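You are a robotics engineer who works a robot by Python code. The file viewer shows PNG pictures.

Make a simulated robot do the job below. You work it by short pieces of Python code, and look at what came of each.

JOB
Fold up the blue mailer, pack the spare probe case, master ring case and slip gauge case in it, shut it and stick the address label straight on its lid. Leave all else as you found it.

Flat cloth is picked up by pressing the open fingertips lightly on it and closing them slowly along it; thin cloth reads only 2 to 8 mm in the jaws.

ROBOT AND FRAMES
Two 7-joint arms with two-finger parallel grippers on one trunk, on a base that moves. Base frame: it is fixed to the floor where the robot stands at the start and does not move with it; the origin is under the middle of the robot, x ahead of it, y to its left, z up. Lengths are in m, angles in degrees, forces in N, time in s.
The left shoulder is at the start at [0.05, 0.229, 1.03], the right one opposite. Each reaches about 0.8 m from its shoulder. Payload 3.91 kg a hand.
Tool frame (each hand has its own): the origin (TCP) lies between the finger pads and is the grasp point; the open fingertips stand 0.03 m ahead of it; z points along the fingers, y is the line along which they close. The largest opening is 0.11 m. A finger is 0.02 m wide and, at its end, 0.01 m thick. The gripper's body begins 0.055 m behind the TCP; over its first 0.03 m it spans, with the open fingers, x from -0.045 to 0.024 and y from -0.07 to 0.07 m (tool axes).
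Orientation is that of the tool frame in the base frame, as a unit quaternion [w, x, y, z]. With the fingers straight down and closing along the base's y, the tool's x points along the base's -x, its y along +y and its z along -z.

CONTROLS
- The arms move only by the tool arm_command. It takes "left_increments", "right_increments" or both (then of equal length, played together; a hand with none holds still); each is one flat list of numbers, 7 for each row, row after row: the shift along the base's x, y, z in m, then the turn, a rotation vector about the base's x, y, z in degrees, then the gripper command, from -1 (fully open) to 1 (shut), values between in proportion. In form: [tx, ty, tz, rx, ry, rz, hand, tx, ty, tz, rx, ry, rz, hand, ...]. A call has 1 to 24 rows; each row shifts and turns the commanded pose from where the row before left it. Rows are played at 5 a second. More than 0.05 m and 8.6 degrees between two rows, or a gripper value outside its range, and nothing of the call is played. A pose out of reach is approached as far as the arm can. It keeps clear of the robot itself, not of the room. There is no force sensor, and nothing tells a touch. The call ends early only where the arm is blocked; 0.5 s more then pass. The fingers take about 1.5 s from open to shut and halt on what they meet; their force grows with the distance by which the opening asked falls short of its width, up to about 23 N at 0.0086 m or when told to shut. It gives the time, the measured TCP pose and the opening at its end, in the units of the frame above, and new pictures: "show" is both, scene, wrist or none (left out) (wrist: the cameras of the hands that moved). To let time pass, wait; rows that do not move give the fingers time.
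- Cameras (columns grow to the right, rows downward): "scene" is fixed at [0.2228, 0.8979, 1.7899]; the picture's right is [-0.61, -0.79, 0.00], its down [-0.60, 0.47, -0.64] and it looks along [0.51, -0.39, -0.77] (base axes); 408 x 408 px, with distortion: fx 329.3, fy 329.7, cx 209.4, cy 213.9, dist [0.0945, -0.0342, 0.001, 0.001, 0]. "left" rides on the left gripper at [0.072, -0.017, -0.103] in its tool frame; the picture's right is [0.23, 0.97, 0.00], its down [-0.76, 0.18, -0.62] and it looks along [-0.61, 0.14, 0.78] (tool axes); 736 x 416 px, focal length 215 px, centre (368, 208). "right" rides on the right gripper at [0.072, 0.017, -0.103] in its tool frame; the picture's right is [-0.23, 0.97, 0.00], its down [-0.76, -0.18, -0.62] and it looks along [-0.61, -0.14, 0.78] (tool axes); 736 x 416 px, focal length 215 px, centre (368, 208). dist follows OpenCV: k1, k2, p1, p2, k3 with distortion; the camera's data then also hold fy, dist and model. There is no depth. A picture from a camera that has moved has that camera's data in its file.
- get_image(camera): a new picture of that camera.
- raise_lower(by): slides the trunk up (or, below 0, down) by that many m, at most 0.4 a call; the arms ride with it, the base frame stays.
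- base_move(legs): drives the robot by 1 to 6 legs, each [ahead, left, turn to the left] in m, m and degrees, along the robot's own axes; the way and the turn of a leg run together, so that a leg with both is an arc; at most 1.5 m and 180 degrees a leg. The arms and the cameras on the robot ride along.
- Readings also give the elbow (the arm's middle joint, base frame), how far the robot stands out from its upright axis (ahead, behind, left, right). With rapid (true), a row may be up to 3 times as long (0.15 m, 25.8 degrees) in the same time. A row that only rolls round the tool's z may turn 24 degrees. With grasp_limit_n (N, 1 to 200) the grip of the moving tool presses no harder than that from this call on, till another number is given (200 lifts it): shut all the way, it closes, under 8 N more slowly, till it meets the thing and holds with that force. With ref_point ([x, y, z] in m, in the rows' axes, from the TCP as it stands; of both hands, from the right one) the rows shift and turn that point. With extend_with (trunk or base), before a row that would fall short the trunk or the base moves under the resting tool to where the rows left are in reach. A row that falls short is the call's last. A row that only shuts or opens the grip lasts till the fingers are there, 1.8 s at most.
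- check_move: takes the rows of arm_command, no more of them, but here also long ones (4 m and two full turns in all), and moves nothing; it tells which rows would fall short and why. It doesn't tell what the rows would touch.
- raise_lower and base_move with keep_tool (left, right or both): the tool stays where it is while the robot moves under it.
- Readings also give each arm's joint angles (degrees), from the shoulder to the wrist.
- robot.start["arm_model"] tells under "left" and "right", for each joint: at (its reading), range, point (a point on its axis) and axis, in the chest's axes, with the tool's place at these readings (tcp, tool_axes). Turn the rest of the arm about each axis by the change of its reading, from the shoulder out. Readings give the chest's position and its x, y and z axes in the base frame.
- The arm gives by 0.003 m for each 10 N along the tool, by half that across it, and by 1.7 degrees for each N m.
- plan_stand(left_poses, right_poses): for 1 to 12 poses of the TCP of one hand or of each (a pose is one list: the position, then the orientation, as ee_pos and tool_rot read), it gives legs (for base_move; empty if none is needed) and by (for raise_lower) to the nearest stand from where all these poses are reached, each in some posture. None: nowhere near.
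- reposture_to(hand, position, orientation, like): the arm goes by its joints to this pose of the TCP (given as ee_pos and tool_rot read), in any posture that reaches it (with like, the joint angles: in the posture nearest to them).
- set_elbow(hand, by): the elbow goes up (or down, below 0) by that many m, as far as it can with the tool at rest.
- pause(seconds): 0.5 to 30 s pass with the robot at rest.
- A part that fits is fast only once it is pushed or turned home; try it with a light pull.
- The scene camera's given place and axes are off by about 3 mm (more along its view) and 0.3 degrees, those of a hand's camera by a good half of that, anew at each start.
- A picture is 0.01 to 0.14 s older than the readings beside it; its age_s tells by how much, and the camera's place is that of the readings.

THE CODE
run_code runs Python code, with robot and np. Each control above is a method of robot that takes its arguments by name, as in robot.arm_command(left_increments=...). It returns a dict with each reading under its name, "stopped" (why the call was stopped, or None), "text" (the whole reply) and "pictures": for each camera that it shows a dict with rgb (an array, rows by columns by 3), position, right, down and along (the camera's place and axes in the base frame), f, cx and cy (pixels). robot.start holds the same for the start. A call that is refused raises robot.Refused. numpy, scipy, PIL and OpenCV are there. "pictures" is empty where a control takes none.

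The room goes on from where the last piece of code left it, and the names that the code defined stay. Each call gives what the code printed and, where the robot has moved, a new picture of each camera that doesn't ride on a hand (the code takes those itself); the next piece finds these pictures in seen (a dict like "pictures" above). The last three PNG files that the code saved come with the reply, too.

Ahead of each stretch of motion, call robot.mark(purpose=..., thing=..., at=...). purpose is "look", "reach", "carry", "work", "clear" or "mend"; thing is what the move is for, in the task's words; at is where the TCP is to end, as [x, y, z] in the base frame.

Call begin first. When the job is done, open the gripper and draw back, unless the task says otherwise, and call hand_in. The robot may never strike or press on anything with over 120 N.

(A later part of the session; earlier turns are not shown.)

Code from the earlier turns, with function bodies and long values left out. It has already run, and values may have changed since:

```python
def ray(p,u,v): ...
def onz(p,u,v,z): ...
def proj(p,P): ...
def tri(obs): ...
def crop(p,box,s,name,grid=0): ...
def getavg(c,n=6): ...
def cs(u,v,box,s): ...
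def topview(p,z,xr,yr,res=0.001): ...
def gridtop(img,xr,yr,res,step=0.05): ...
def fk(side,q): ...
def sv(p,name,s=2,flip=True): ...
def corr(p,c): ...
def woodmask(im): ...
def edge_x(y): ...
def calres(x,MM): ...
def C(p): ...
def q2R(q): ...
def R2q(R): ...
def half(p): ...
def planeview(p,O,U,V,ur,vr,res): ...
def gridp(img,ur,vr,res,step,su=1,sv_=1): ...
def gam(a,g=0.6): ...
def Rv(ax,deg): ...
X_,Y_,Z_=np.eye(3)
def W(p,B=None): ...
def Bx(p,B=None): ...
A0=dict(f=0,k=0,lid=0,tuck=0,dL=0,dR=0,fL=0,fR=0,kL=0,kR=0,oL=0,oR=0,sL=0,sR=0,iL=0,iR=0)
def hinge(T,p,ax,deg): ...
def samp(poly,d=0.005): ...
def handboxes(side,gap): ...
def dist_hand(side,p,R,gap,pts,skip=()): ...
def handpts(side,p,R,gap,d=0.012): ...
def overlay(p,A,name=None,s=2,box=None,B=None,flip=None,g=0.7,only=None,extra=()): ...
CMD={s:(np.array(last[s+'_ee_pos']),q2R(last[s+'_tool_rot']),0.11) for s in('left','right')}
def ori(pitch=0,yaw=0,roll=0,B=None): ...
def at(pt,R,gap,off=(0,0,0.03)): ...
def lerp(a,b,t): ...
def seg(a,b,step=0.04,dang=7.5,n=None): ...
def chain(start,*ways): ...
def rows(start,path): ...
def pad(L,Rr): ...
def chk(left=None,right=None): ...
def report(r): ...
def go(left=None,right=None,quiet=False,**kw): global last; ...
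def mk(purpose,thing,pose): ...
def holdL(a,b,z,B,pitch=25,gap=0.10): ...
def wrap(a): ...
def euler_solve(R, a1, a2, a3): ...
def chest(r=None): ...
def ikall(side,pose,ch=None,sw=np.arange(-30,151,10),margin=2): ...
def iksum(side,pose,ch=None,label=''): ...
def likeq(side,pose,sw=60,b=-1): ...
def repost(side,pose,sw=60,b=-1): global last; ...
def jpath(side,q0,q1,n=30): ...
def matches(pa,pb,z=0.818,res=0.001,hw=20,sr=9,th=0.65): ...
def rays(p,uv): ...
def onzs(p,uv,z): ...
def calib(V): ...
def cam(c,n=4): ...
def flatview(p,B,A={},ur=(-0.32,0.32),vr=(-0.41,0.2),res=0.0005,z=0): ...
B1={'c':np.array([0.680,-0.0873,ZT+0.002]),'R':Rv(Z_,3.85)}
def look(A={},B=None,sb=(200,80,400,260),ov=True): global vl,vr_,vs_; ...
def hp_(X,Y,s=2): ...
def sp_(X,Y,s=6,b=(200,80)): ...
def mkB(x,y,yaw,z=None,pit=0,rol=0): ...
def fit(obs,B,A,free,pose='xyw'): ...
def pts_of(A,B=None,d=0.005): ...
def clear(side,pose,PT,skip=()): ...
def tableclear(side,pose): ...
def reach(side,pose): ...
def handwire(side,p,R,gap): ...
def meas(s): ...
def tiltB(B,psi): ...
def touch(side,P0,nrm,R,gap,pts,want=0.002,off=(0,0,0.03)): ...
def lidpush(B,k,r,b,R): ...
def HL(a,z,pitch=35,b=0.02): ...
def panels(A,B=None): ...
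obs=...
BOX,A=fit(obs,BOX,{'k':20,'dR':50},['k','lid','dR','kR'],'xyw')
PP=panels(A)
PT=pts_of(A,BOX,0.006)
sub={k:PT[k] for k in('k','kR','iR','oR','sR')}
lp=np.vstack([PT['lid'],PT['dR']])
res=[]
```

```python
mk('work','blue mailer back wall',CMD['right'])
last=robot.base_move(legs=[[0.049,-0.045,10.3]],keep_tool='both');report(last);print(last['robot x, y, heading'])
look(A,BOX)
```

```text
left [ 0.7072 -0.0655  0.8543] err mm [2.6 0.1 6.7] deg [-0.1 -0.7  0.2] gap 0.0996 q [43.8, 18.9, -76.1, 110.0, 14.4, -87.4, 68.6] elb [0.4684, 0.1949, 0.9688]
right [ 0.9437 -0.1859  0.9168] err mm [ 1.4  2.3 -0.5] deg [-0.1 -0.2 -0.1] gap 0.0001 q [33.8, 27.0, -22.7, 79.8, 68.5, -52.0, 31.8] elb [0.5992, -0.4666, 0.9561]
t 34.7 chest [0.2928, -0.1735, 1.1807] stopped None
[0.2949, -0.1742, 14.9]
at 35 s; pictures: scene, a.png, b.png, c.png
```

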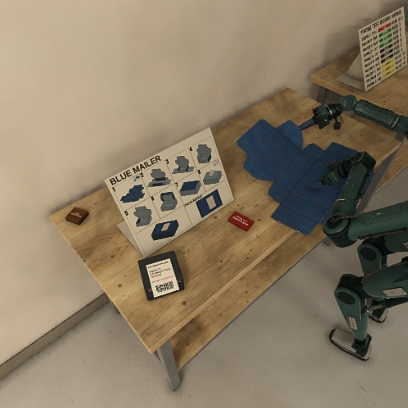

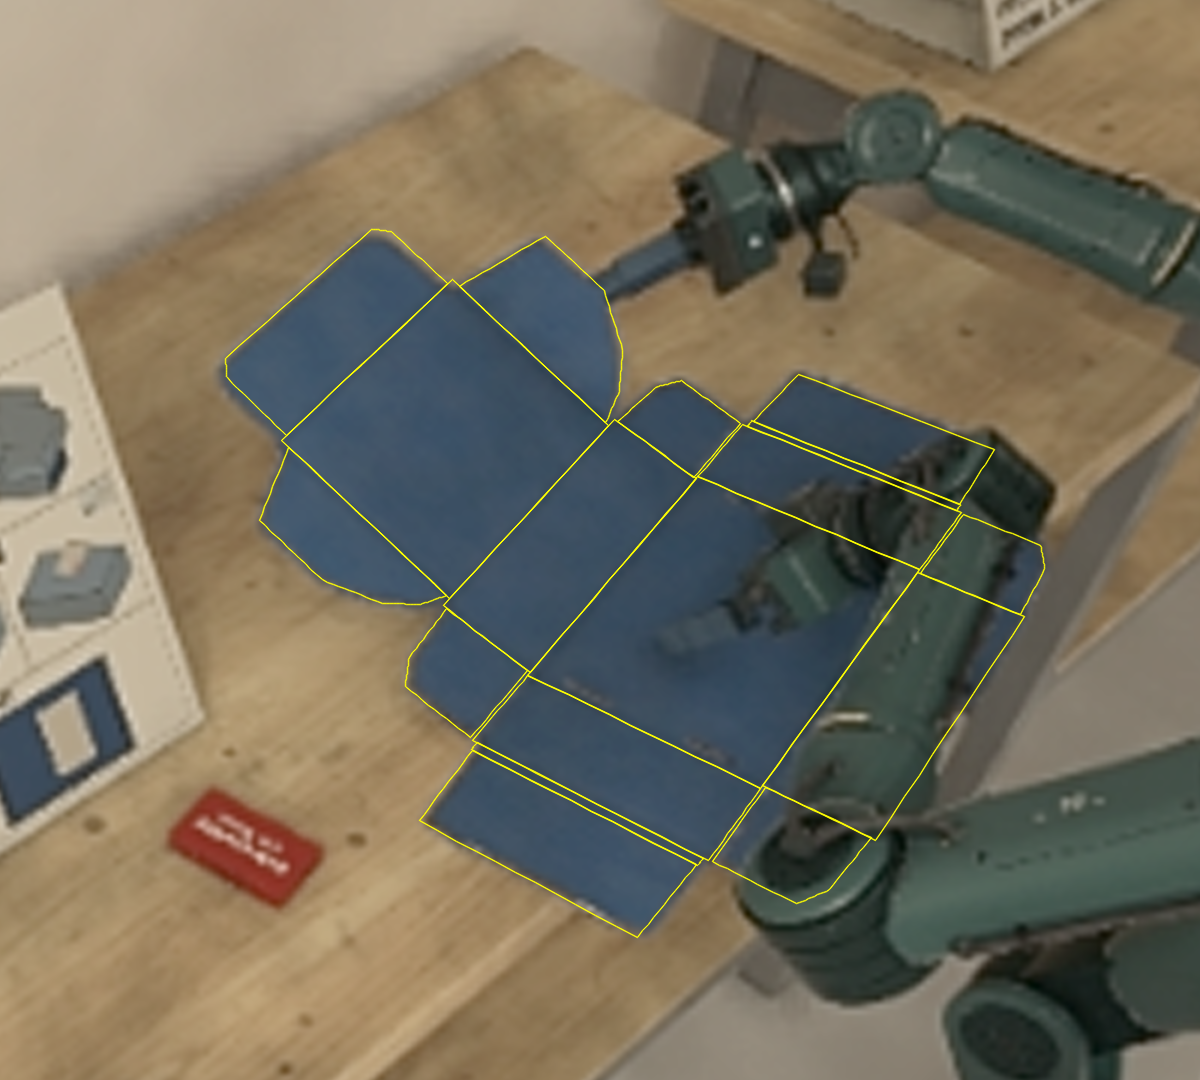

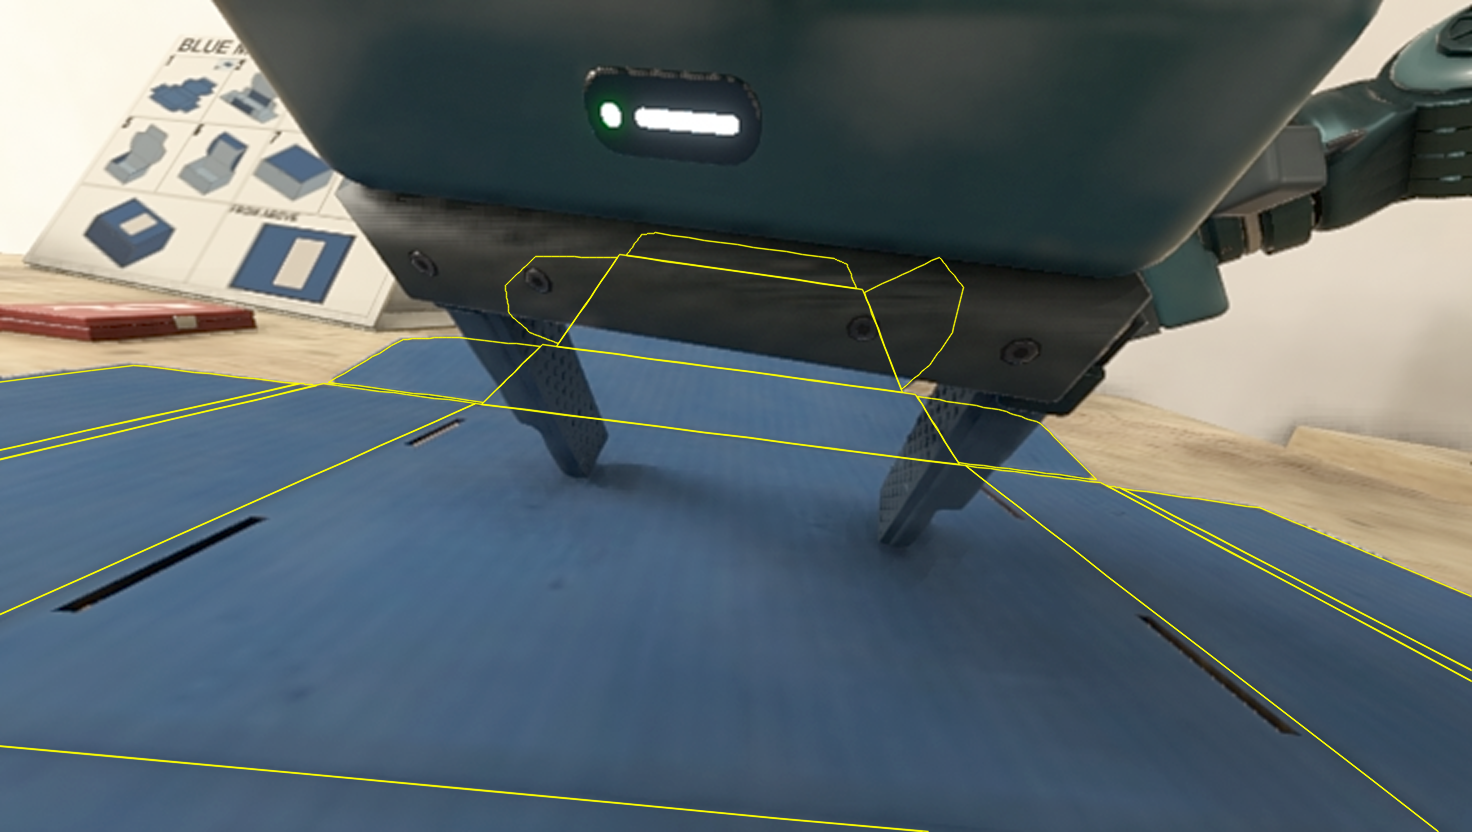

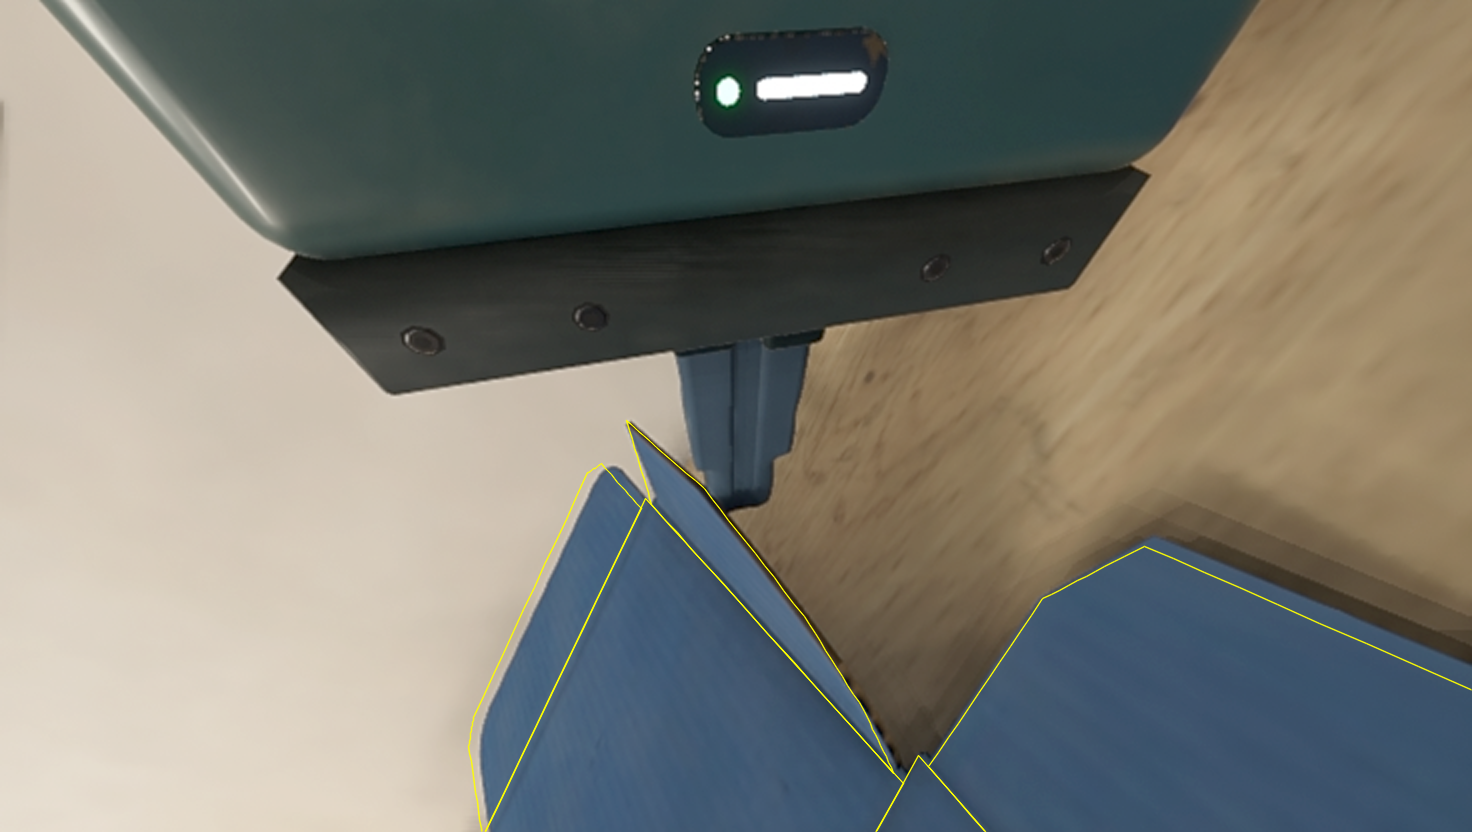

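```python
def lidpush(A,r,b,R,want=0.002):
    PP=panels(A);L=PP['lid'];u=(L[1]-L[0]);u/=np.linalg.norm(u);n=np.cross(BOX['R'][:,1],u)
    P0=(L[0]+L[3])/2+BOX['R'][:,1]*b+u*r
    return touch('right',P0,n,R,0,np.vstack([samp(PP[m],0.003) for m in('dR','lid')]),want)
keys=[dict(k=16.6,lid=8,dR=47,r=0.068,b=-0.135,o=(62,58,60)),dict(k=17,lid=8,dR=42,r=0.066,b=-0.115,o=(64,68,50)),dict(k=24,lid=7,dR=35,r=0.06,b=-0.102,o=(66,75,45)),
      dict(k=50,lid=6,dR=30,r=0.045,b=-0.098,o=(66,85,45)),dict(k=80,lid=5,dR=30,r=0.04,b=-0.098,o=(64,92,45)),dict(k=112,lid=5,dR=30,r=0.04,b=-0.098,o=(62,96,45))]
pR=[];prev=CMD['right'];info=[]
for i,K in enumerate(keys):
    n=1 if i==0 else max(2,int((K['k']-keys[i-1]['k'])/5))
    for t in np.arange(1,n+1)/n:
        J=K if i==0 else {m:np.array(keys[i-1][m])*(1-t)+np.array(K[m])*t for m in K}
        AA={m:float(J[m]) for m in('k','lid','dR')};x,part=lidpush(AA,float(J['r']),float(J['b']),ori(*J['o']))
        pR+=seg(prev,x,0.012);prev=x;PT=pts_of(AA,BOX,0.008)
        print(round(AA['k']),np.round(Bx(x[0]+0.03*x[1][:,2]),3),part,clear('right',x,{n:v for n,v in PT.items() if n not in('dR','lid')})[:1],round(reach('right',x),3),round(tableclear('right',x),3),clear('left',meas('left'),{n:PT[n] for n in('k','lid','dR','tuck')})[0])
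print(len(pR));chk(right=pR)
```

```text
17 [ 0.242 -0.135 -0.009] body [(np.float64(-1.1), 'kR', 'cam')] 0.587 -0.032 (np.float64(51.9), 'k', 'tip+')
17 [ 0.243 -0.125 -0.014] body [(np.float64(-4.3), 'kR', 'cam')] 0.605 -0.037 (np.float64(51.9), 'k', 'tip+')
17 [ 0.242 -0.115 -0.014] body [(np.float64(-5.4), 'kR', 'cam')] 0.619 -0.037 (np.float64(51.9), 'k', 'tip+')
20 [ 0.24  -0.108 -0.006] body [(np.float64(-3.3), 'kR', 'cam')] 0.624 -0.03 (np.float64(51.9), 'k', 'tip+')
24 [ 0.237 -0.102  0.001] body [(np.float64(-1.9), 'kR', 'cam')] 0.63 -0.023 (np.float64(51.9), 'k', 'tip+')
29 [ 0.234 -0.101  0.013] body [(np.float64(3.9), 'kR', 'cam')] 0.628 -0.011 (np.float64(51.9), 'k', 'tip+')
34 [ 0.23  -0.1    0.024] body [(np.float64(8.9), 'kR', 'cam')] 0.627 -0.0 (np.float64(51.9), 'k', 'tip+')
40 [ 0.225 -0.1    0.035] body [(np.float64(13.8), 'kR', 'cam')] 0.624 0.011 (np.float64(51.9), 'k', 'tip+')
45 [ 0.219 -0.099  0.045] body [(np.float64(18.6), 'kR', 'cam')] 0.622 0.021 (np.float64(51.9), 'k', 'tip+')
50 [ 0.213 -0.098  0.054] body [(np.float64(23.6), 'kR', 'cam')] 0.619 0.03 (np.float64(51.9), 'k', 'tip+')
55 [ 0.207 -0.098  0.065] body [(np.float64(29.6), 'kR', 'cam')] 0.614 0.041 (np.float64(51.9), 'k', 'tip+')
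60 [ 0.198 -0.098  0.076] body [(np.float64(36.0), 'kR', 'cam')] 0.605 0.053 (np.float64(51.9), 'k', 'tip+')
65 [ 0.186 -0.098  0.086] body [(np.float64(37.9), 'tuck', 'body')] 0.594 0.064 (np.float64(51.9), 'k', 'tip+')
70 [ 0.173 -0.098  0.095] body [(np.float64(37.0), 'tuck', 'body')] 0.583 0.073 (np.float64(51.9), 'k', 'tip+')
75 [ 0.158 -0.098  0.103] body [(np.float64(36.9), 'tuck', 'body')] 0.57 0.081 (np.float64(51.9), 'k', 'tip+')
80 [ 0.143 -0.098  0.108] body [(np.float64(37.6), 'tuck', 'body')] 0.557 0.088 (np.float64(51.7), 'k', 'tip+')
85 [ 0.126 -0.098  0.113] body [(np.float64(38.7), 'tuck', 'body')] 0.541 0.094 (np.float64(51.2), 'k', 'tip+')
91 [ 0.107 -0.098  0.116] body [(np.float64(39.7), 'tuck', 'body')] 0.524 0.097 (np.float64(50.2), 'k', 'tip+')
96 [ 0.089 -0.098  0.117] body [(np.float64(34.1), 'k', 'tip-')] 0.508 0.098 (np.float64(48.8), 'k', 'tip+')
101 [ 0.072 -0.098  0.115] tip+ [(np.float64(30.7), 'k', 'tip-')] 0.494 0.097 (np.float64(44.2), 'lid', 'body')
107 [ 0.061 -0.098  0.113] tip+ [(np.float64(30.4), 'k', 'tip-')] 0.486 0.096 (np.float64(33.2), 'lid', 'body')
112 [ 0.05  -0.098  0.11 ] tip+ [(np.float64(30.3), 'k', 'tip-')] 0.478 0.094 (np.float64(21.9), 'lid', 'body')
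42
right hand would fall short: row 8, 9, 10, 11, 12, 13 (row 8: the arm is stretched; short by 0.004 m and 4.0 degrees; another posture of the arm reaches the last pose; with extend_with the robot looks for a place from which the rows are in reach)
at 35 s; pictures: scene
```

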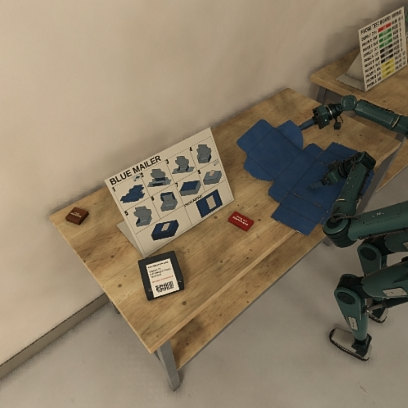

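```python
NOB=('bod','up','cam','wri');NOF=('tip','fin')
def touch(side,P0,nrm,R,gap,pts,want=0.002,off=(0,0,0.03),t=0.05):
    for i in range(60):
        pose=at(P0+nrm*t,R,gap,off);d=dist_hand(side,*pose,pts,NOB)
        if d[0]-want<0.0002: break
        t-=(d[0]-want)*0.9
    return pose,d[1]
def tipB(x): return np.round(Bx(x[0]+0.03*x[1][:,2]),3)
def c1(side,x,PT,skip=(),ex=()): c=clear(side,x,{n:v for n,v in PT.items() if n not in ex},skip)[0];return '%s:%s %.0f'%(c[1],c[2],c[0])
def lidpath(keys,prev,verbose=True):
    pR=[]
    for i,K in enumerate(keys):
        n=1 if i==0 else max(2,int(abs(K['k']-keys[i-1]['k'])/5))
        for t in np.arange(1,n+1)/n:
            J=K if i==0 else {m:np.array(keys[i-1][m])*(1-t)+np.array(K[m])*t for m in K}
            AA={m:float(J[m]) for m in('k','lid','dR')};x,part=lidpush(AA,float(J['r']),float(J['b']),ori(*J['o']))
            pR+=seg(prev,x,0.015);prev=x;PT=pts_of(AA,BOX,0.008)
            if verbose: print(round(AA['k']),tipB(x),part,c1('right',x,PT,NOF),round(reach('right',x),3),round(tableclear('right',x),3),c1('left',meas('left'),{n:PT[n] for n in('k','lid','dR','tuck')}))
    return pR
keys[0]['r']=0.062;keys[1]['r']=0.06;keys[2]['r']=0.054
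pR=lidpath(keys,CMD['right']);print(len(pR));chk(right=pR)
```

```text
17 [ 0.209 -0.135  0.048] fin+ kR:body 40 0.534 0.026 k:tip+ 52
17 [ 0.211 -0.125  0.04 ] fin+ dR:body 28 0.553 0.017 k:tip+ 52
17 [ 0.214 -0.115  0.032] fin+ dR:body 14 0.574 0.009 k:tip+ 52
20 [ 0.212 -0.108  0.033] fin+ dR:body 5 0.583 0.009 k:tip+ 52
24 [ 0.21  -0.102  0.035] fin+ dR:body -3 0.591 0.011 k:tip+ 52
29 [ 0.204 -0.101  0.046] fin+ dR:body -5 0.588 0.021 k:tip+ 52
34 [ 0.198 -0.1    0.056] fin+ dR:body -8 0.585 0.032 k:tip+ 52
40 [ 0.19  -0.1    0.065] fin+ dR:body -10 0.581 0.041 k:tip+ 52
45 [ 0.182 -0.099  0.074] fin+ dR:body -12 0.577 0.05 k:tip+ 52
50 [ 0.174 -0.098  0.081] fin+ dR:body -15 0.573 0.057 k:tip+ 52
55 [ 0.165 -0.098  0.088] fin+ dR:body -15 0.567 0.065 k:tip+ 52
60 [ 0.156 -0.098  0.095] fin+ dR:body -15 0.56 0.072 k:tip+ 52
65 [ 0.146 -0.098  0.1  ] fin+ dR:body -15 0.552 0.078 k:tip+ 52
70 [ 0.136 -0.098  0.105] fin+ dR:body -15 0.544 0.083 k:tip+ 52
75 [ 0.125 -0.098  0.108] tip+ dR:body -14 0.537 0.087 k:tip+ 52
80 [ 0.115 -0.098  0.111] tip+ dR:body -12 0.53 0.09 k:tip+ 52
85 [ 0.104 -0.098  0.113] tip+ dR:body -9 0.521 0.093 k:tip+ 51
91 [ 0.094 -0.098  0.115] tip+ dR:body -5 0.512 0.096 k:tip+ 50
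96 [ 0.083 -0.098  0.115] tip+ dR:body -0 0.503 0.097 k:tip+ 49
101 [ 0.072 -0.098  0.115] tip+ dR:body 5 0.494 0.097 lid:body 44
107 [ 0.061 -0.098  0.113] tip+ dR:body 11 0.486 0.096 lid:body 33
112 [ 0.05  -0.098  0.11 ] tip+ dR:body 19 0.478 0.094 lid:body 22
26
every row is in reach
at 35 s; pictures: scene
```

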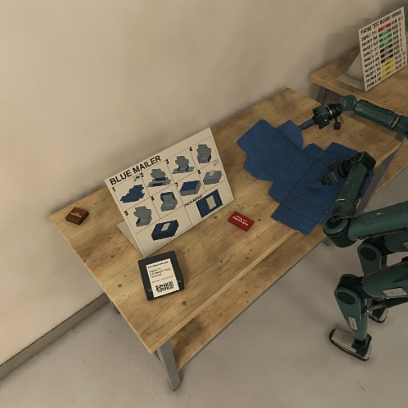

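```python
keys=[dict(k=16.6,lid=8,dR=47,r=0.062,b=-0.135,o=(62,58,58)),dict(k=18,lid=8,dR=42,r=0.06,b=-0.118,o=(65,68,45)),dict(k=26,lid=7,dR=35,r=0.054,b=-0.113,o=(68,75,35)),
      dict(k=50,lid=6,dR=30,r=0.045,b=-0.112,o=(70,85,25)),dict(k=80,lid=5,dR=30,r=0.04,b=-0.108,o=(68,92,25)),dict(k=112,lid=5,dR=30,r=0.04,b=-0.104,o=(64,96,30))]
pR=lidpath(keys,CMD['right']);print(len(pR));chk(right=pR)
```

```text
17 [ 0.209 -0.135  0.048] fin+ dR:body 41 0.534 0.026 k:tip+ 52
17 [ 0.21  -0.126  0.043] fin+ dR:body 30 0.552 0.02 k:tip+ 52
18 [ 0.213 -0.118  0.036] fin+ dR:body 18 0.572 0.014 k:tip+ 52
22 [ 0.209 -0.116  0.041] fin+ dR:body 15 0.579 0.016 k:tip+ 52
26 [ 0.204 -0.113  0.046] fin+ dR:body 11 0.586 0.013 k:tip+ 52
32 [ 0.196 -0.113  0.057] fin+ dR:body 9 0.583 0.022 k:tip+ 52
38 [ 0.187 -0.112  0.068] fin+ dR:body 7 0.58 0.029 k:tip+ 52
44 [ 0.177 -0.112  0.078] tip+ dR:body 6 0.576 0.036 k:tip+ 52
50 [ 0.167 -0.112  0.085] tip+ dR:body 4 0.573 0.042 k:tip+ 52
55 [ 0.158 -0.111  0.092] tip+ dR:body 2 0.566 0.049 k:tip+ 52
60 [ 0.149 -0.111  0.098] tip+ dR:body 1 0.559 0.056 k:tip+ 52
65 [ 0.14  -0.11   0.102] tip+ dR:body -1 0.553 0.061 k:tip+ 52
70 [ 0.132 -0.109  0.106] tip+ dR:body -2 0.547 0.065 k:tip+ 52
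75 [ 0.123 -0.109  0.109] tip+ dR:body -4 0.541 0.069 k:tip+ 52
80 [ 0.113 -0.108  0.111] tip+ dR:body -5 0.535 0.072 k:tip+ 52
85 [ 0.103 -0.107  0.113] tip+ dR:body -1 0.526 0.077 k:tip+ 51
91 [ 0.093 -0.107  0.115] tip+ dR:body 2 0.517 0.08 k:tip+ 50
96 [ 0.083 -0.106  0.115] tip+ dR:body 6 0.508 0.083 k:tip+ 49
101 [ 0.072 -0.105  0.115] tip+ dR:body 10 0.499 0.085 lid:body 44
107 [ 0.061 -0.105  0.113] tip+ dR:body 13 0.49 0.085 lid:body 33
112 [ 0.05  -0.104  0.111] tip+ dR:body 17 0.482 0.085 lid:body 22
25
every row is in reach
at 35 s; pictures: scene
```

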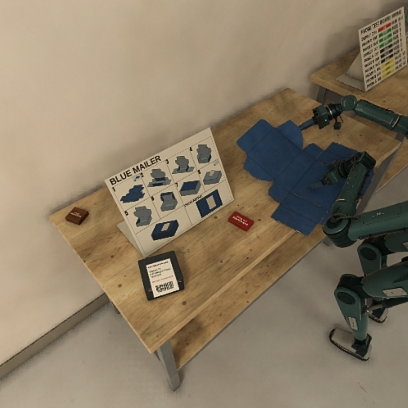

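```python
def handboxes(side,gap):
    h=gap/2;o=-0.017 if side=='left' else 0.017
    return {'tip+':([-.01,h,0],[.01,h+.01,.03]),'tip-':([-.01,-h-.01,0],[.01,-h,.03]),
      'fin+':([-.01,h,-.055],[.01,h+.015,0]),'fin-':([-.01,-h-.015,-.055],[.01,-h,0]),
      'body':([-.025,-.07,-.108],[.025,.07,-.055]),'bodb':([-.046,-.03,-.10],[-.02,.03,-.055]),'up':([-.04,-.04,-.15],[.04,.04,-.105]),
      'cam':([.052,o-.022,-.13],[.095,o+.022,-.085]),'camb':([.03,o-.012,-.14],[.07,o+.012,-.112]),'wrist':([-.045,-.045,-.235],[.045,.045,-.15])}
mk('work','blue mailer back wall',pR[-1])
go(right=pR[:15])
look(dict(k=60,lid=6,dR=30),BOX,sb=(200,60,400,250))
```

```text
left [ 0.707  -0.0655  0.8545] err mm [2.4 0.1 6.9] deg [ 0.1 -0.7  0.2] gap 0.0996 q [43.8, 18.9, -76.1, 110.1, 14.3, -87.6, 68.6] elb [0.4677, 0.1941, 0.9666]
right [ 0.8886 -0.1573  0.931 ] err mm [-0.4  4.1 -0.6] deg [0.2 0.1 0. ] gap 0.0001 q [45.3, 20.2, -20.9, 55.1, 97.7, -85.2, -57.3] elb [0.6396, -0.4224, 0.9874]
t 38.2 chest [0.2934, -0.1725, 1.1806] stopped None
at 38 s; pictures: scene, a.png, b.png, c.png
```

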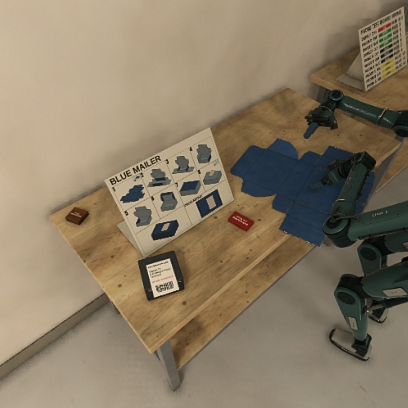

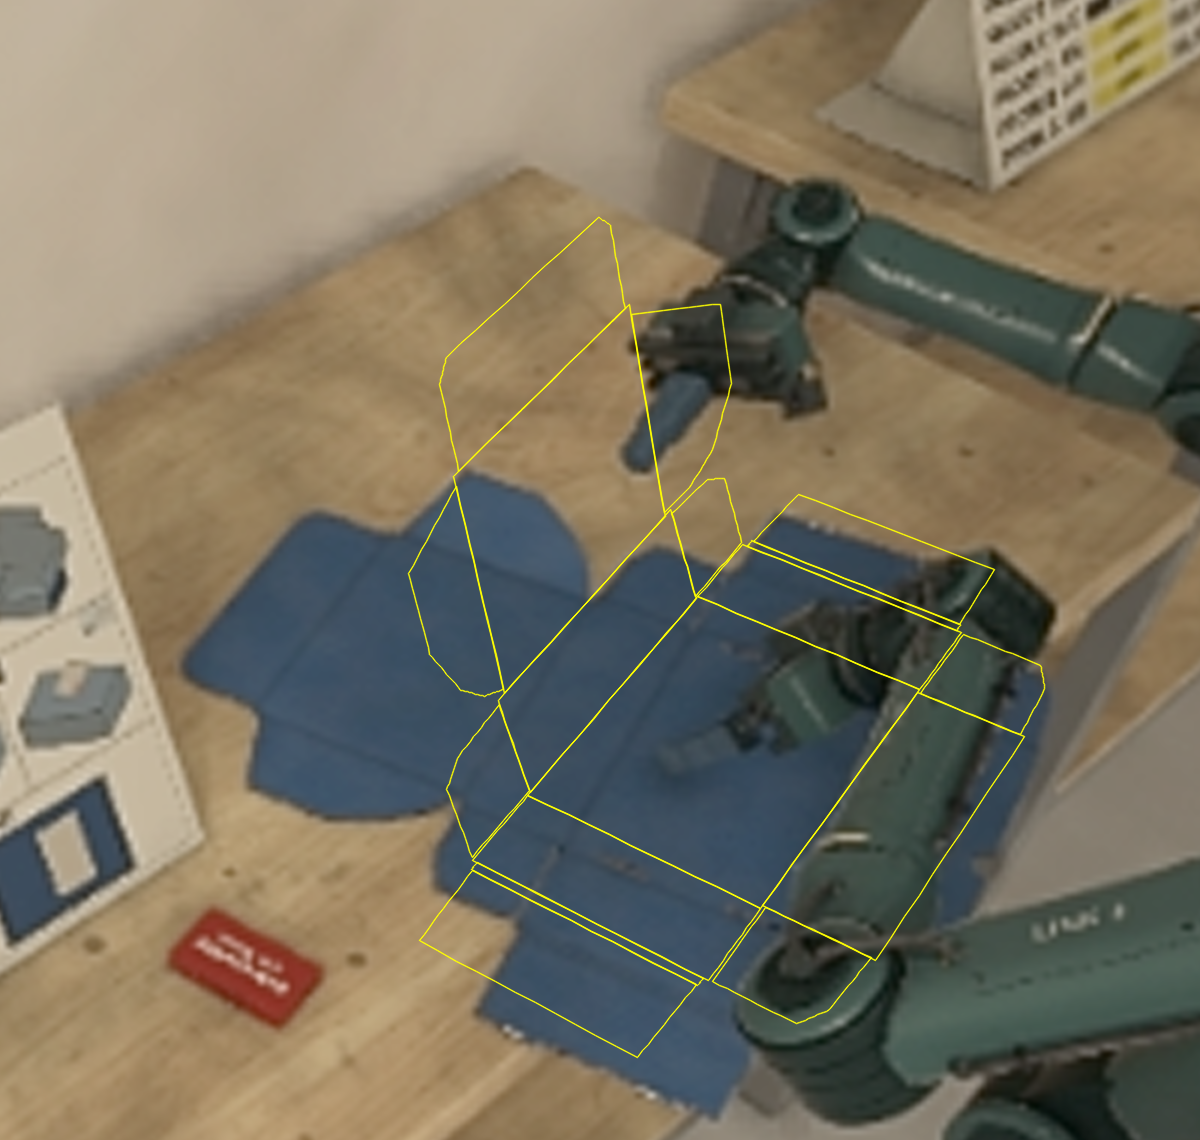

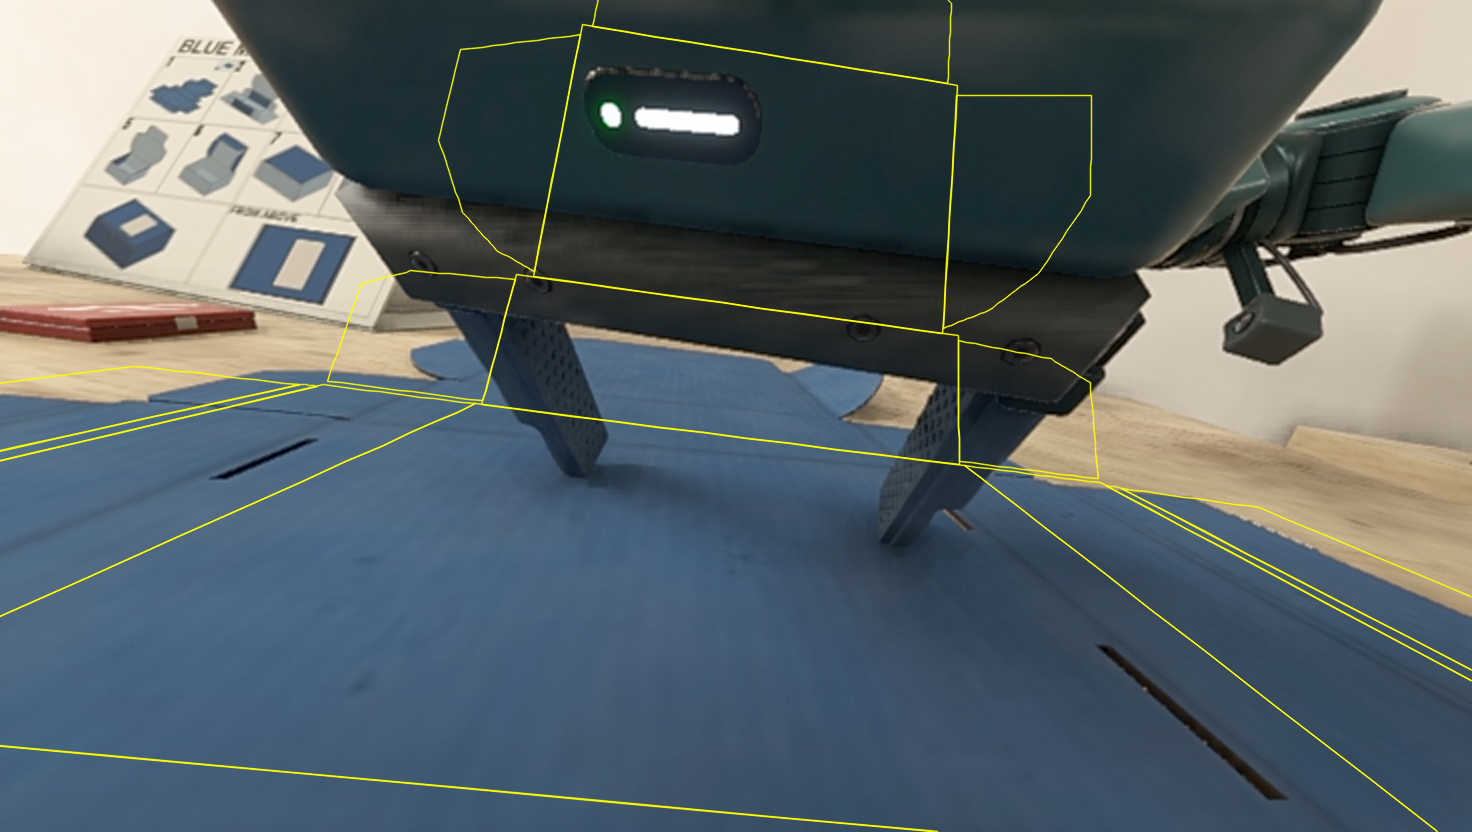

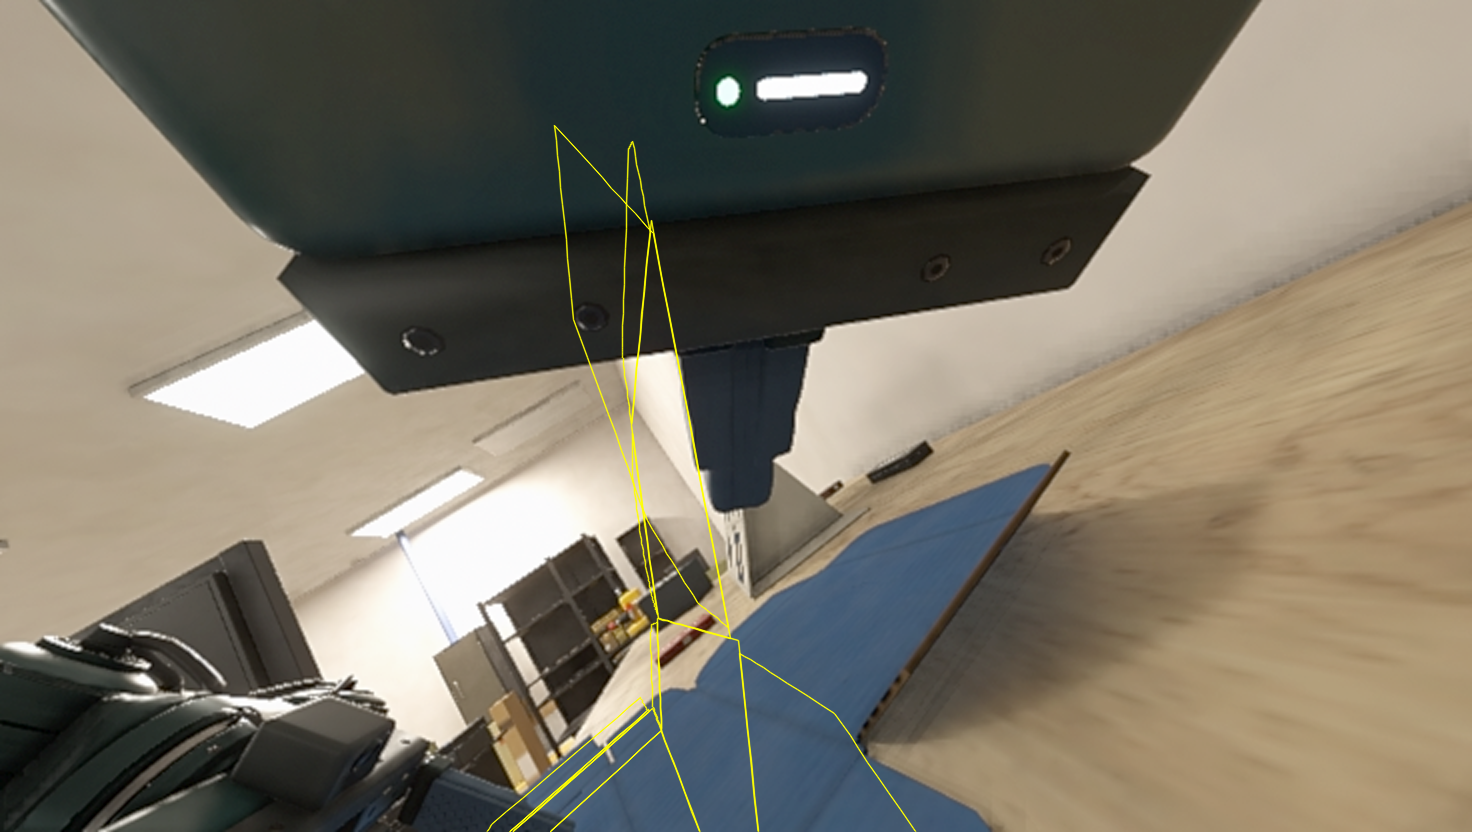

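```python
look(ov=False,sb=(200,80,400,260))
```

```text
at 38 s; pictures: a.png, b.png, c.png
```

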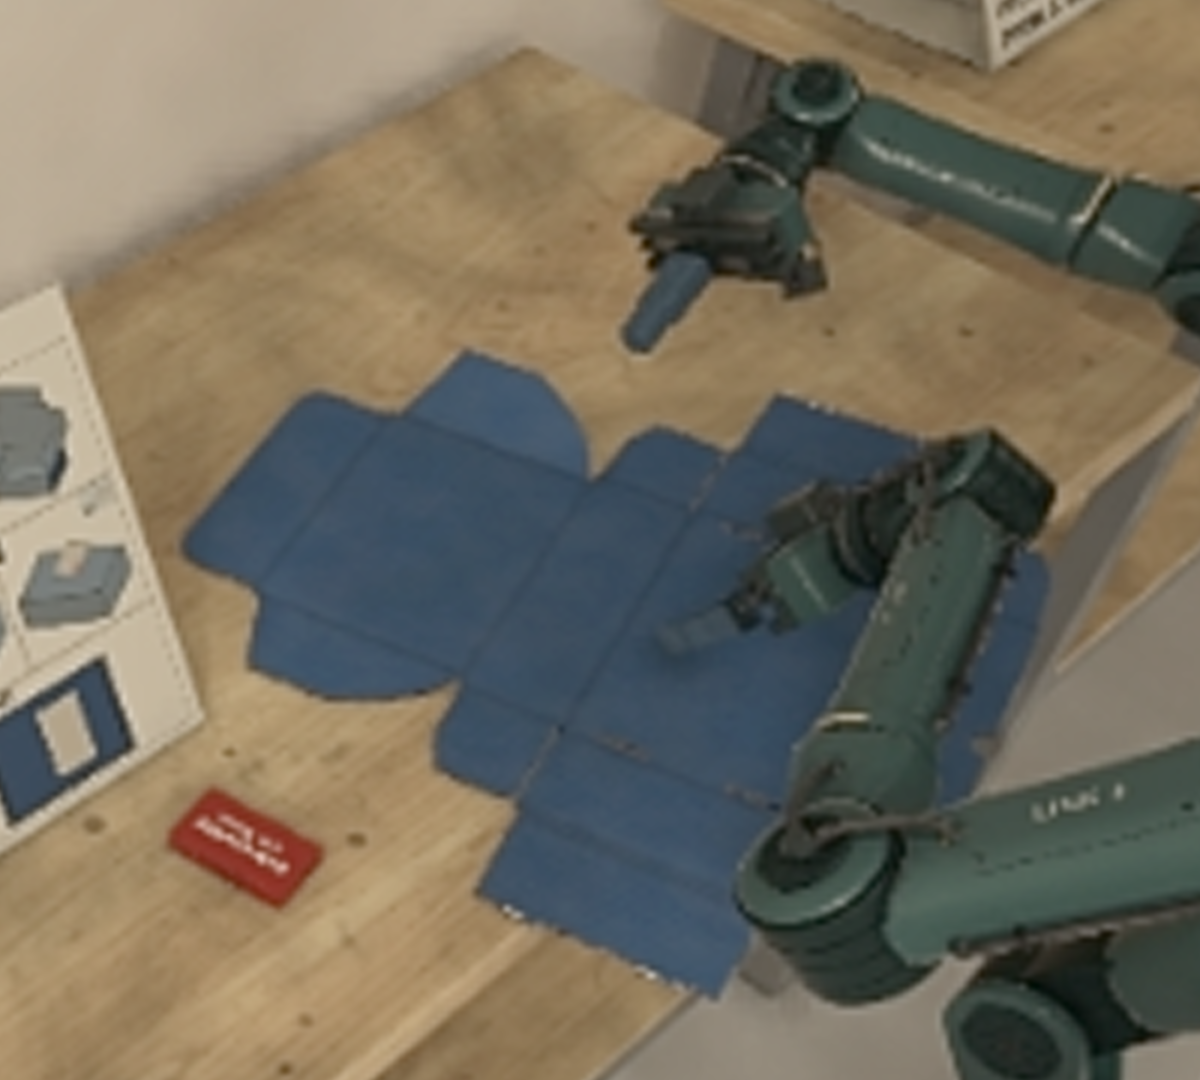

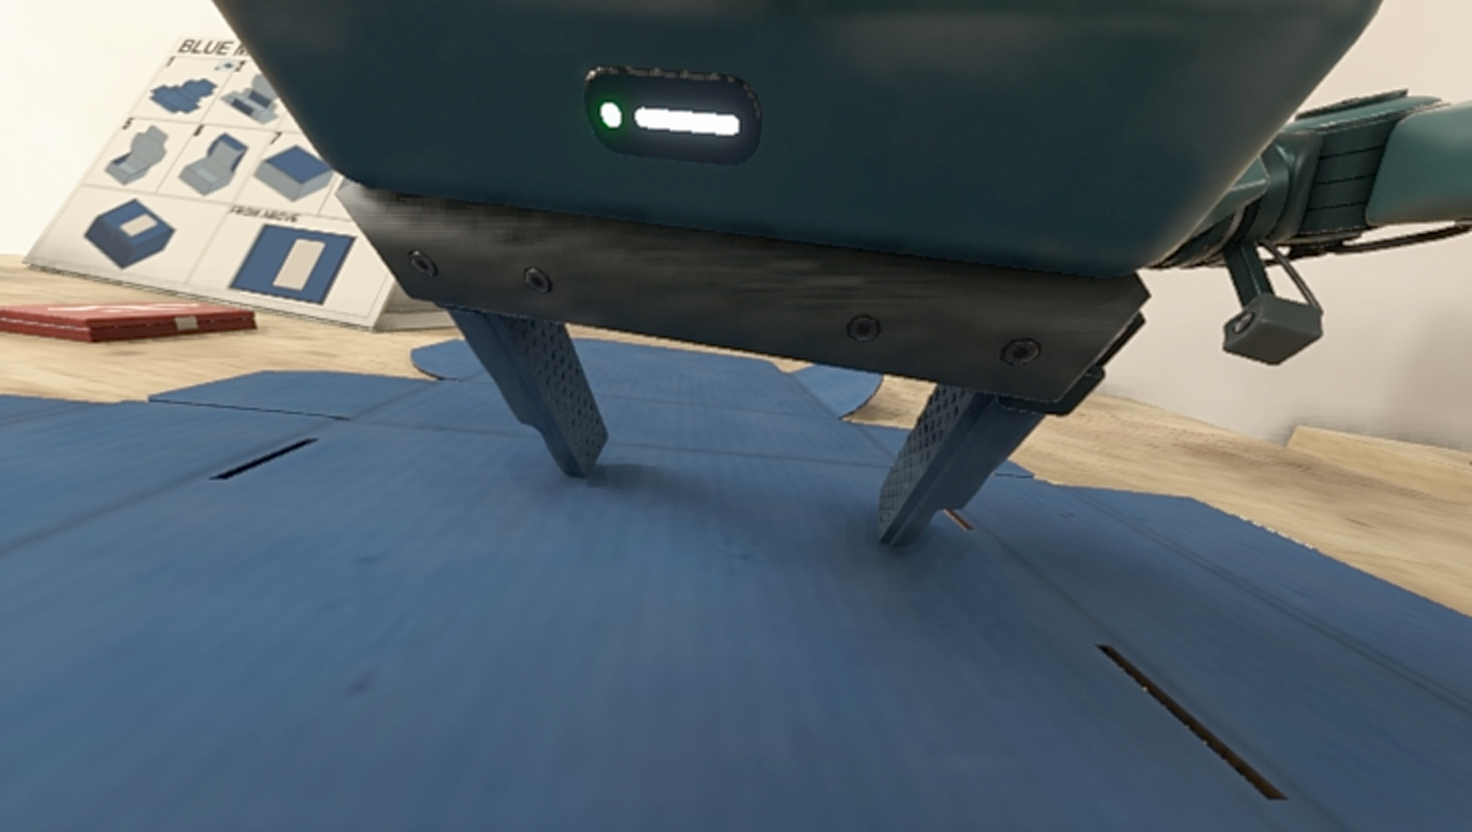

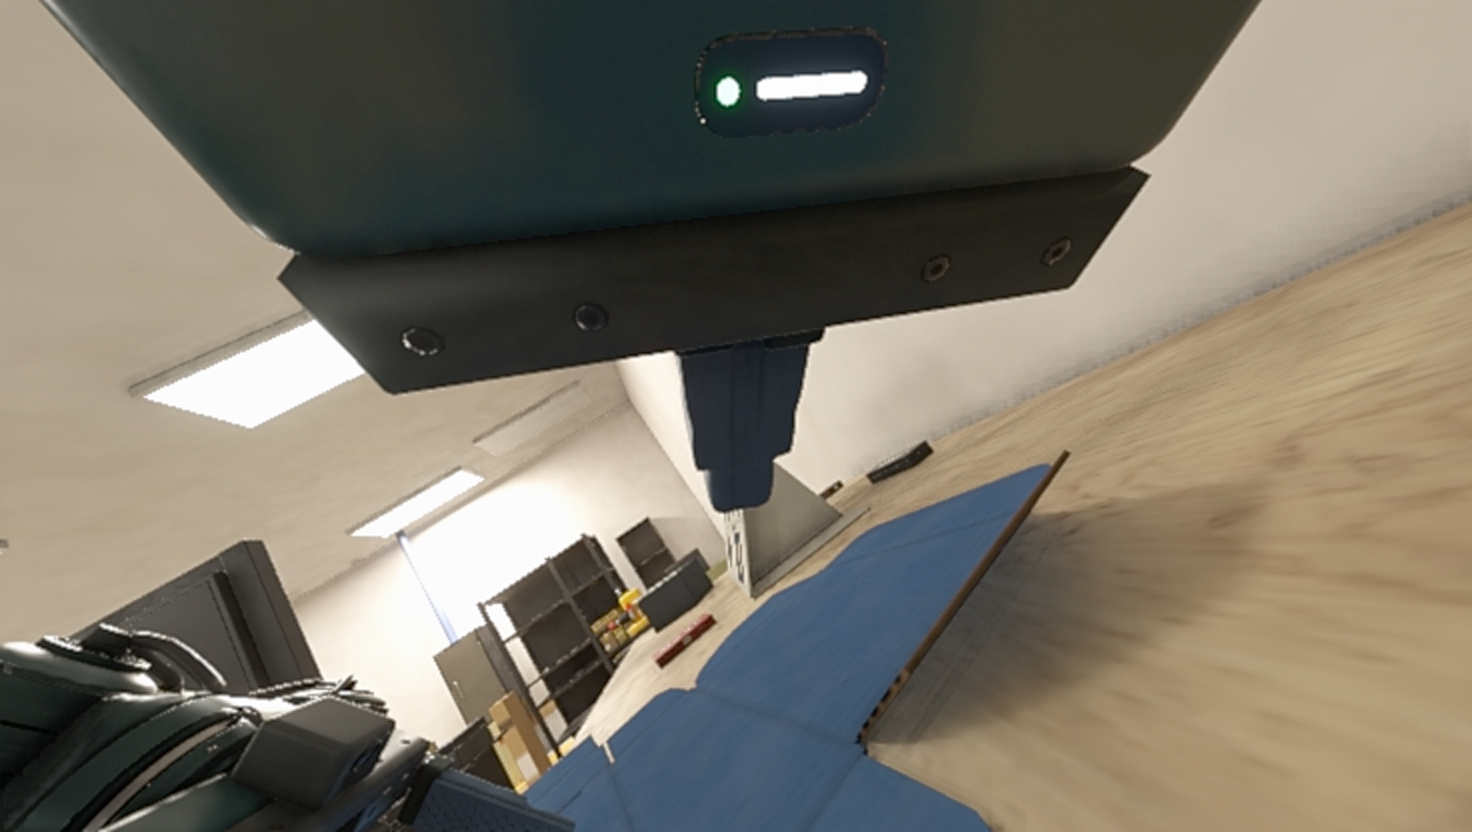

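```python
obs=[(vl,'iR',2,hp_(1192,497)),(vl,'kL',4,hp_(149,398)),(vl,'kL',3,hp_(265,371)),(vl,'kR',4,hp_(1032,476)),(vl,'base',2,hp_(348,419)),
 (vr_,'dR',4,hp_(1066,451)),(vr_,'dR',0,hp_(862,740)),
 (vs_,'iR',2,sp_(780,393)),(vs_,'iL',2,sp_(474,893)),(vs_,'iL',3,sp_(716,1000)),(vs_,'dL',4,sp_(247,665)),(vs_,'dR',4,sp_(467,347)),(vs_,'lid',2,sp_(250,588)),(vs_,'lid',1,sp_(395,412))]
BOX,A=fit(obs,BOX,{'k':2,'dR':40},['k','lid','dR'],'xyw')
look(A,BOX)
PP=panels(A)
print(np.round(Bx(PP['base'],B1)*1000))
lp_=meas('left')
for y in(-1,1): print(Bx(lp_[0]+lp_[1]@[0.01,0.055*y,0.03]))
```

```text
{'x': 0.6818, 'y': -0.0487, 'w': 20.6072, 'k': -1.003, 'lid': 1.1573, 'dR': 30.2027} res [0.5, 1.8, 3.4, 4.8, 0.8, 0.1, 0.5, 0.9, 0.7, 1.1, 0.6, 0.5, 0.4, 0.5]
[[ -38. -106.    0.]
 [ 120.  -58.    0.]
 [  47.  183.    0.]
 [-111.  135.    0.]]
[ 0.01105107 -0.07999978  0.00099141]
[0.04231116 0.02546494 0.00100396]
at 38 s; pictures: a.png, b.png, c.png
```

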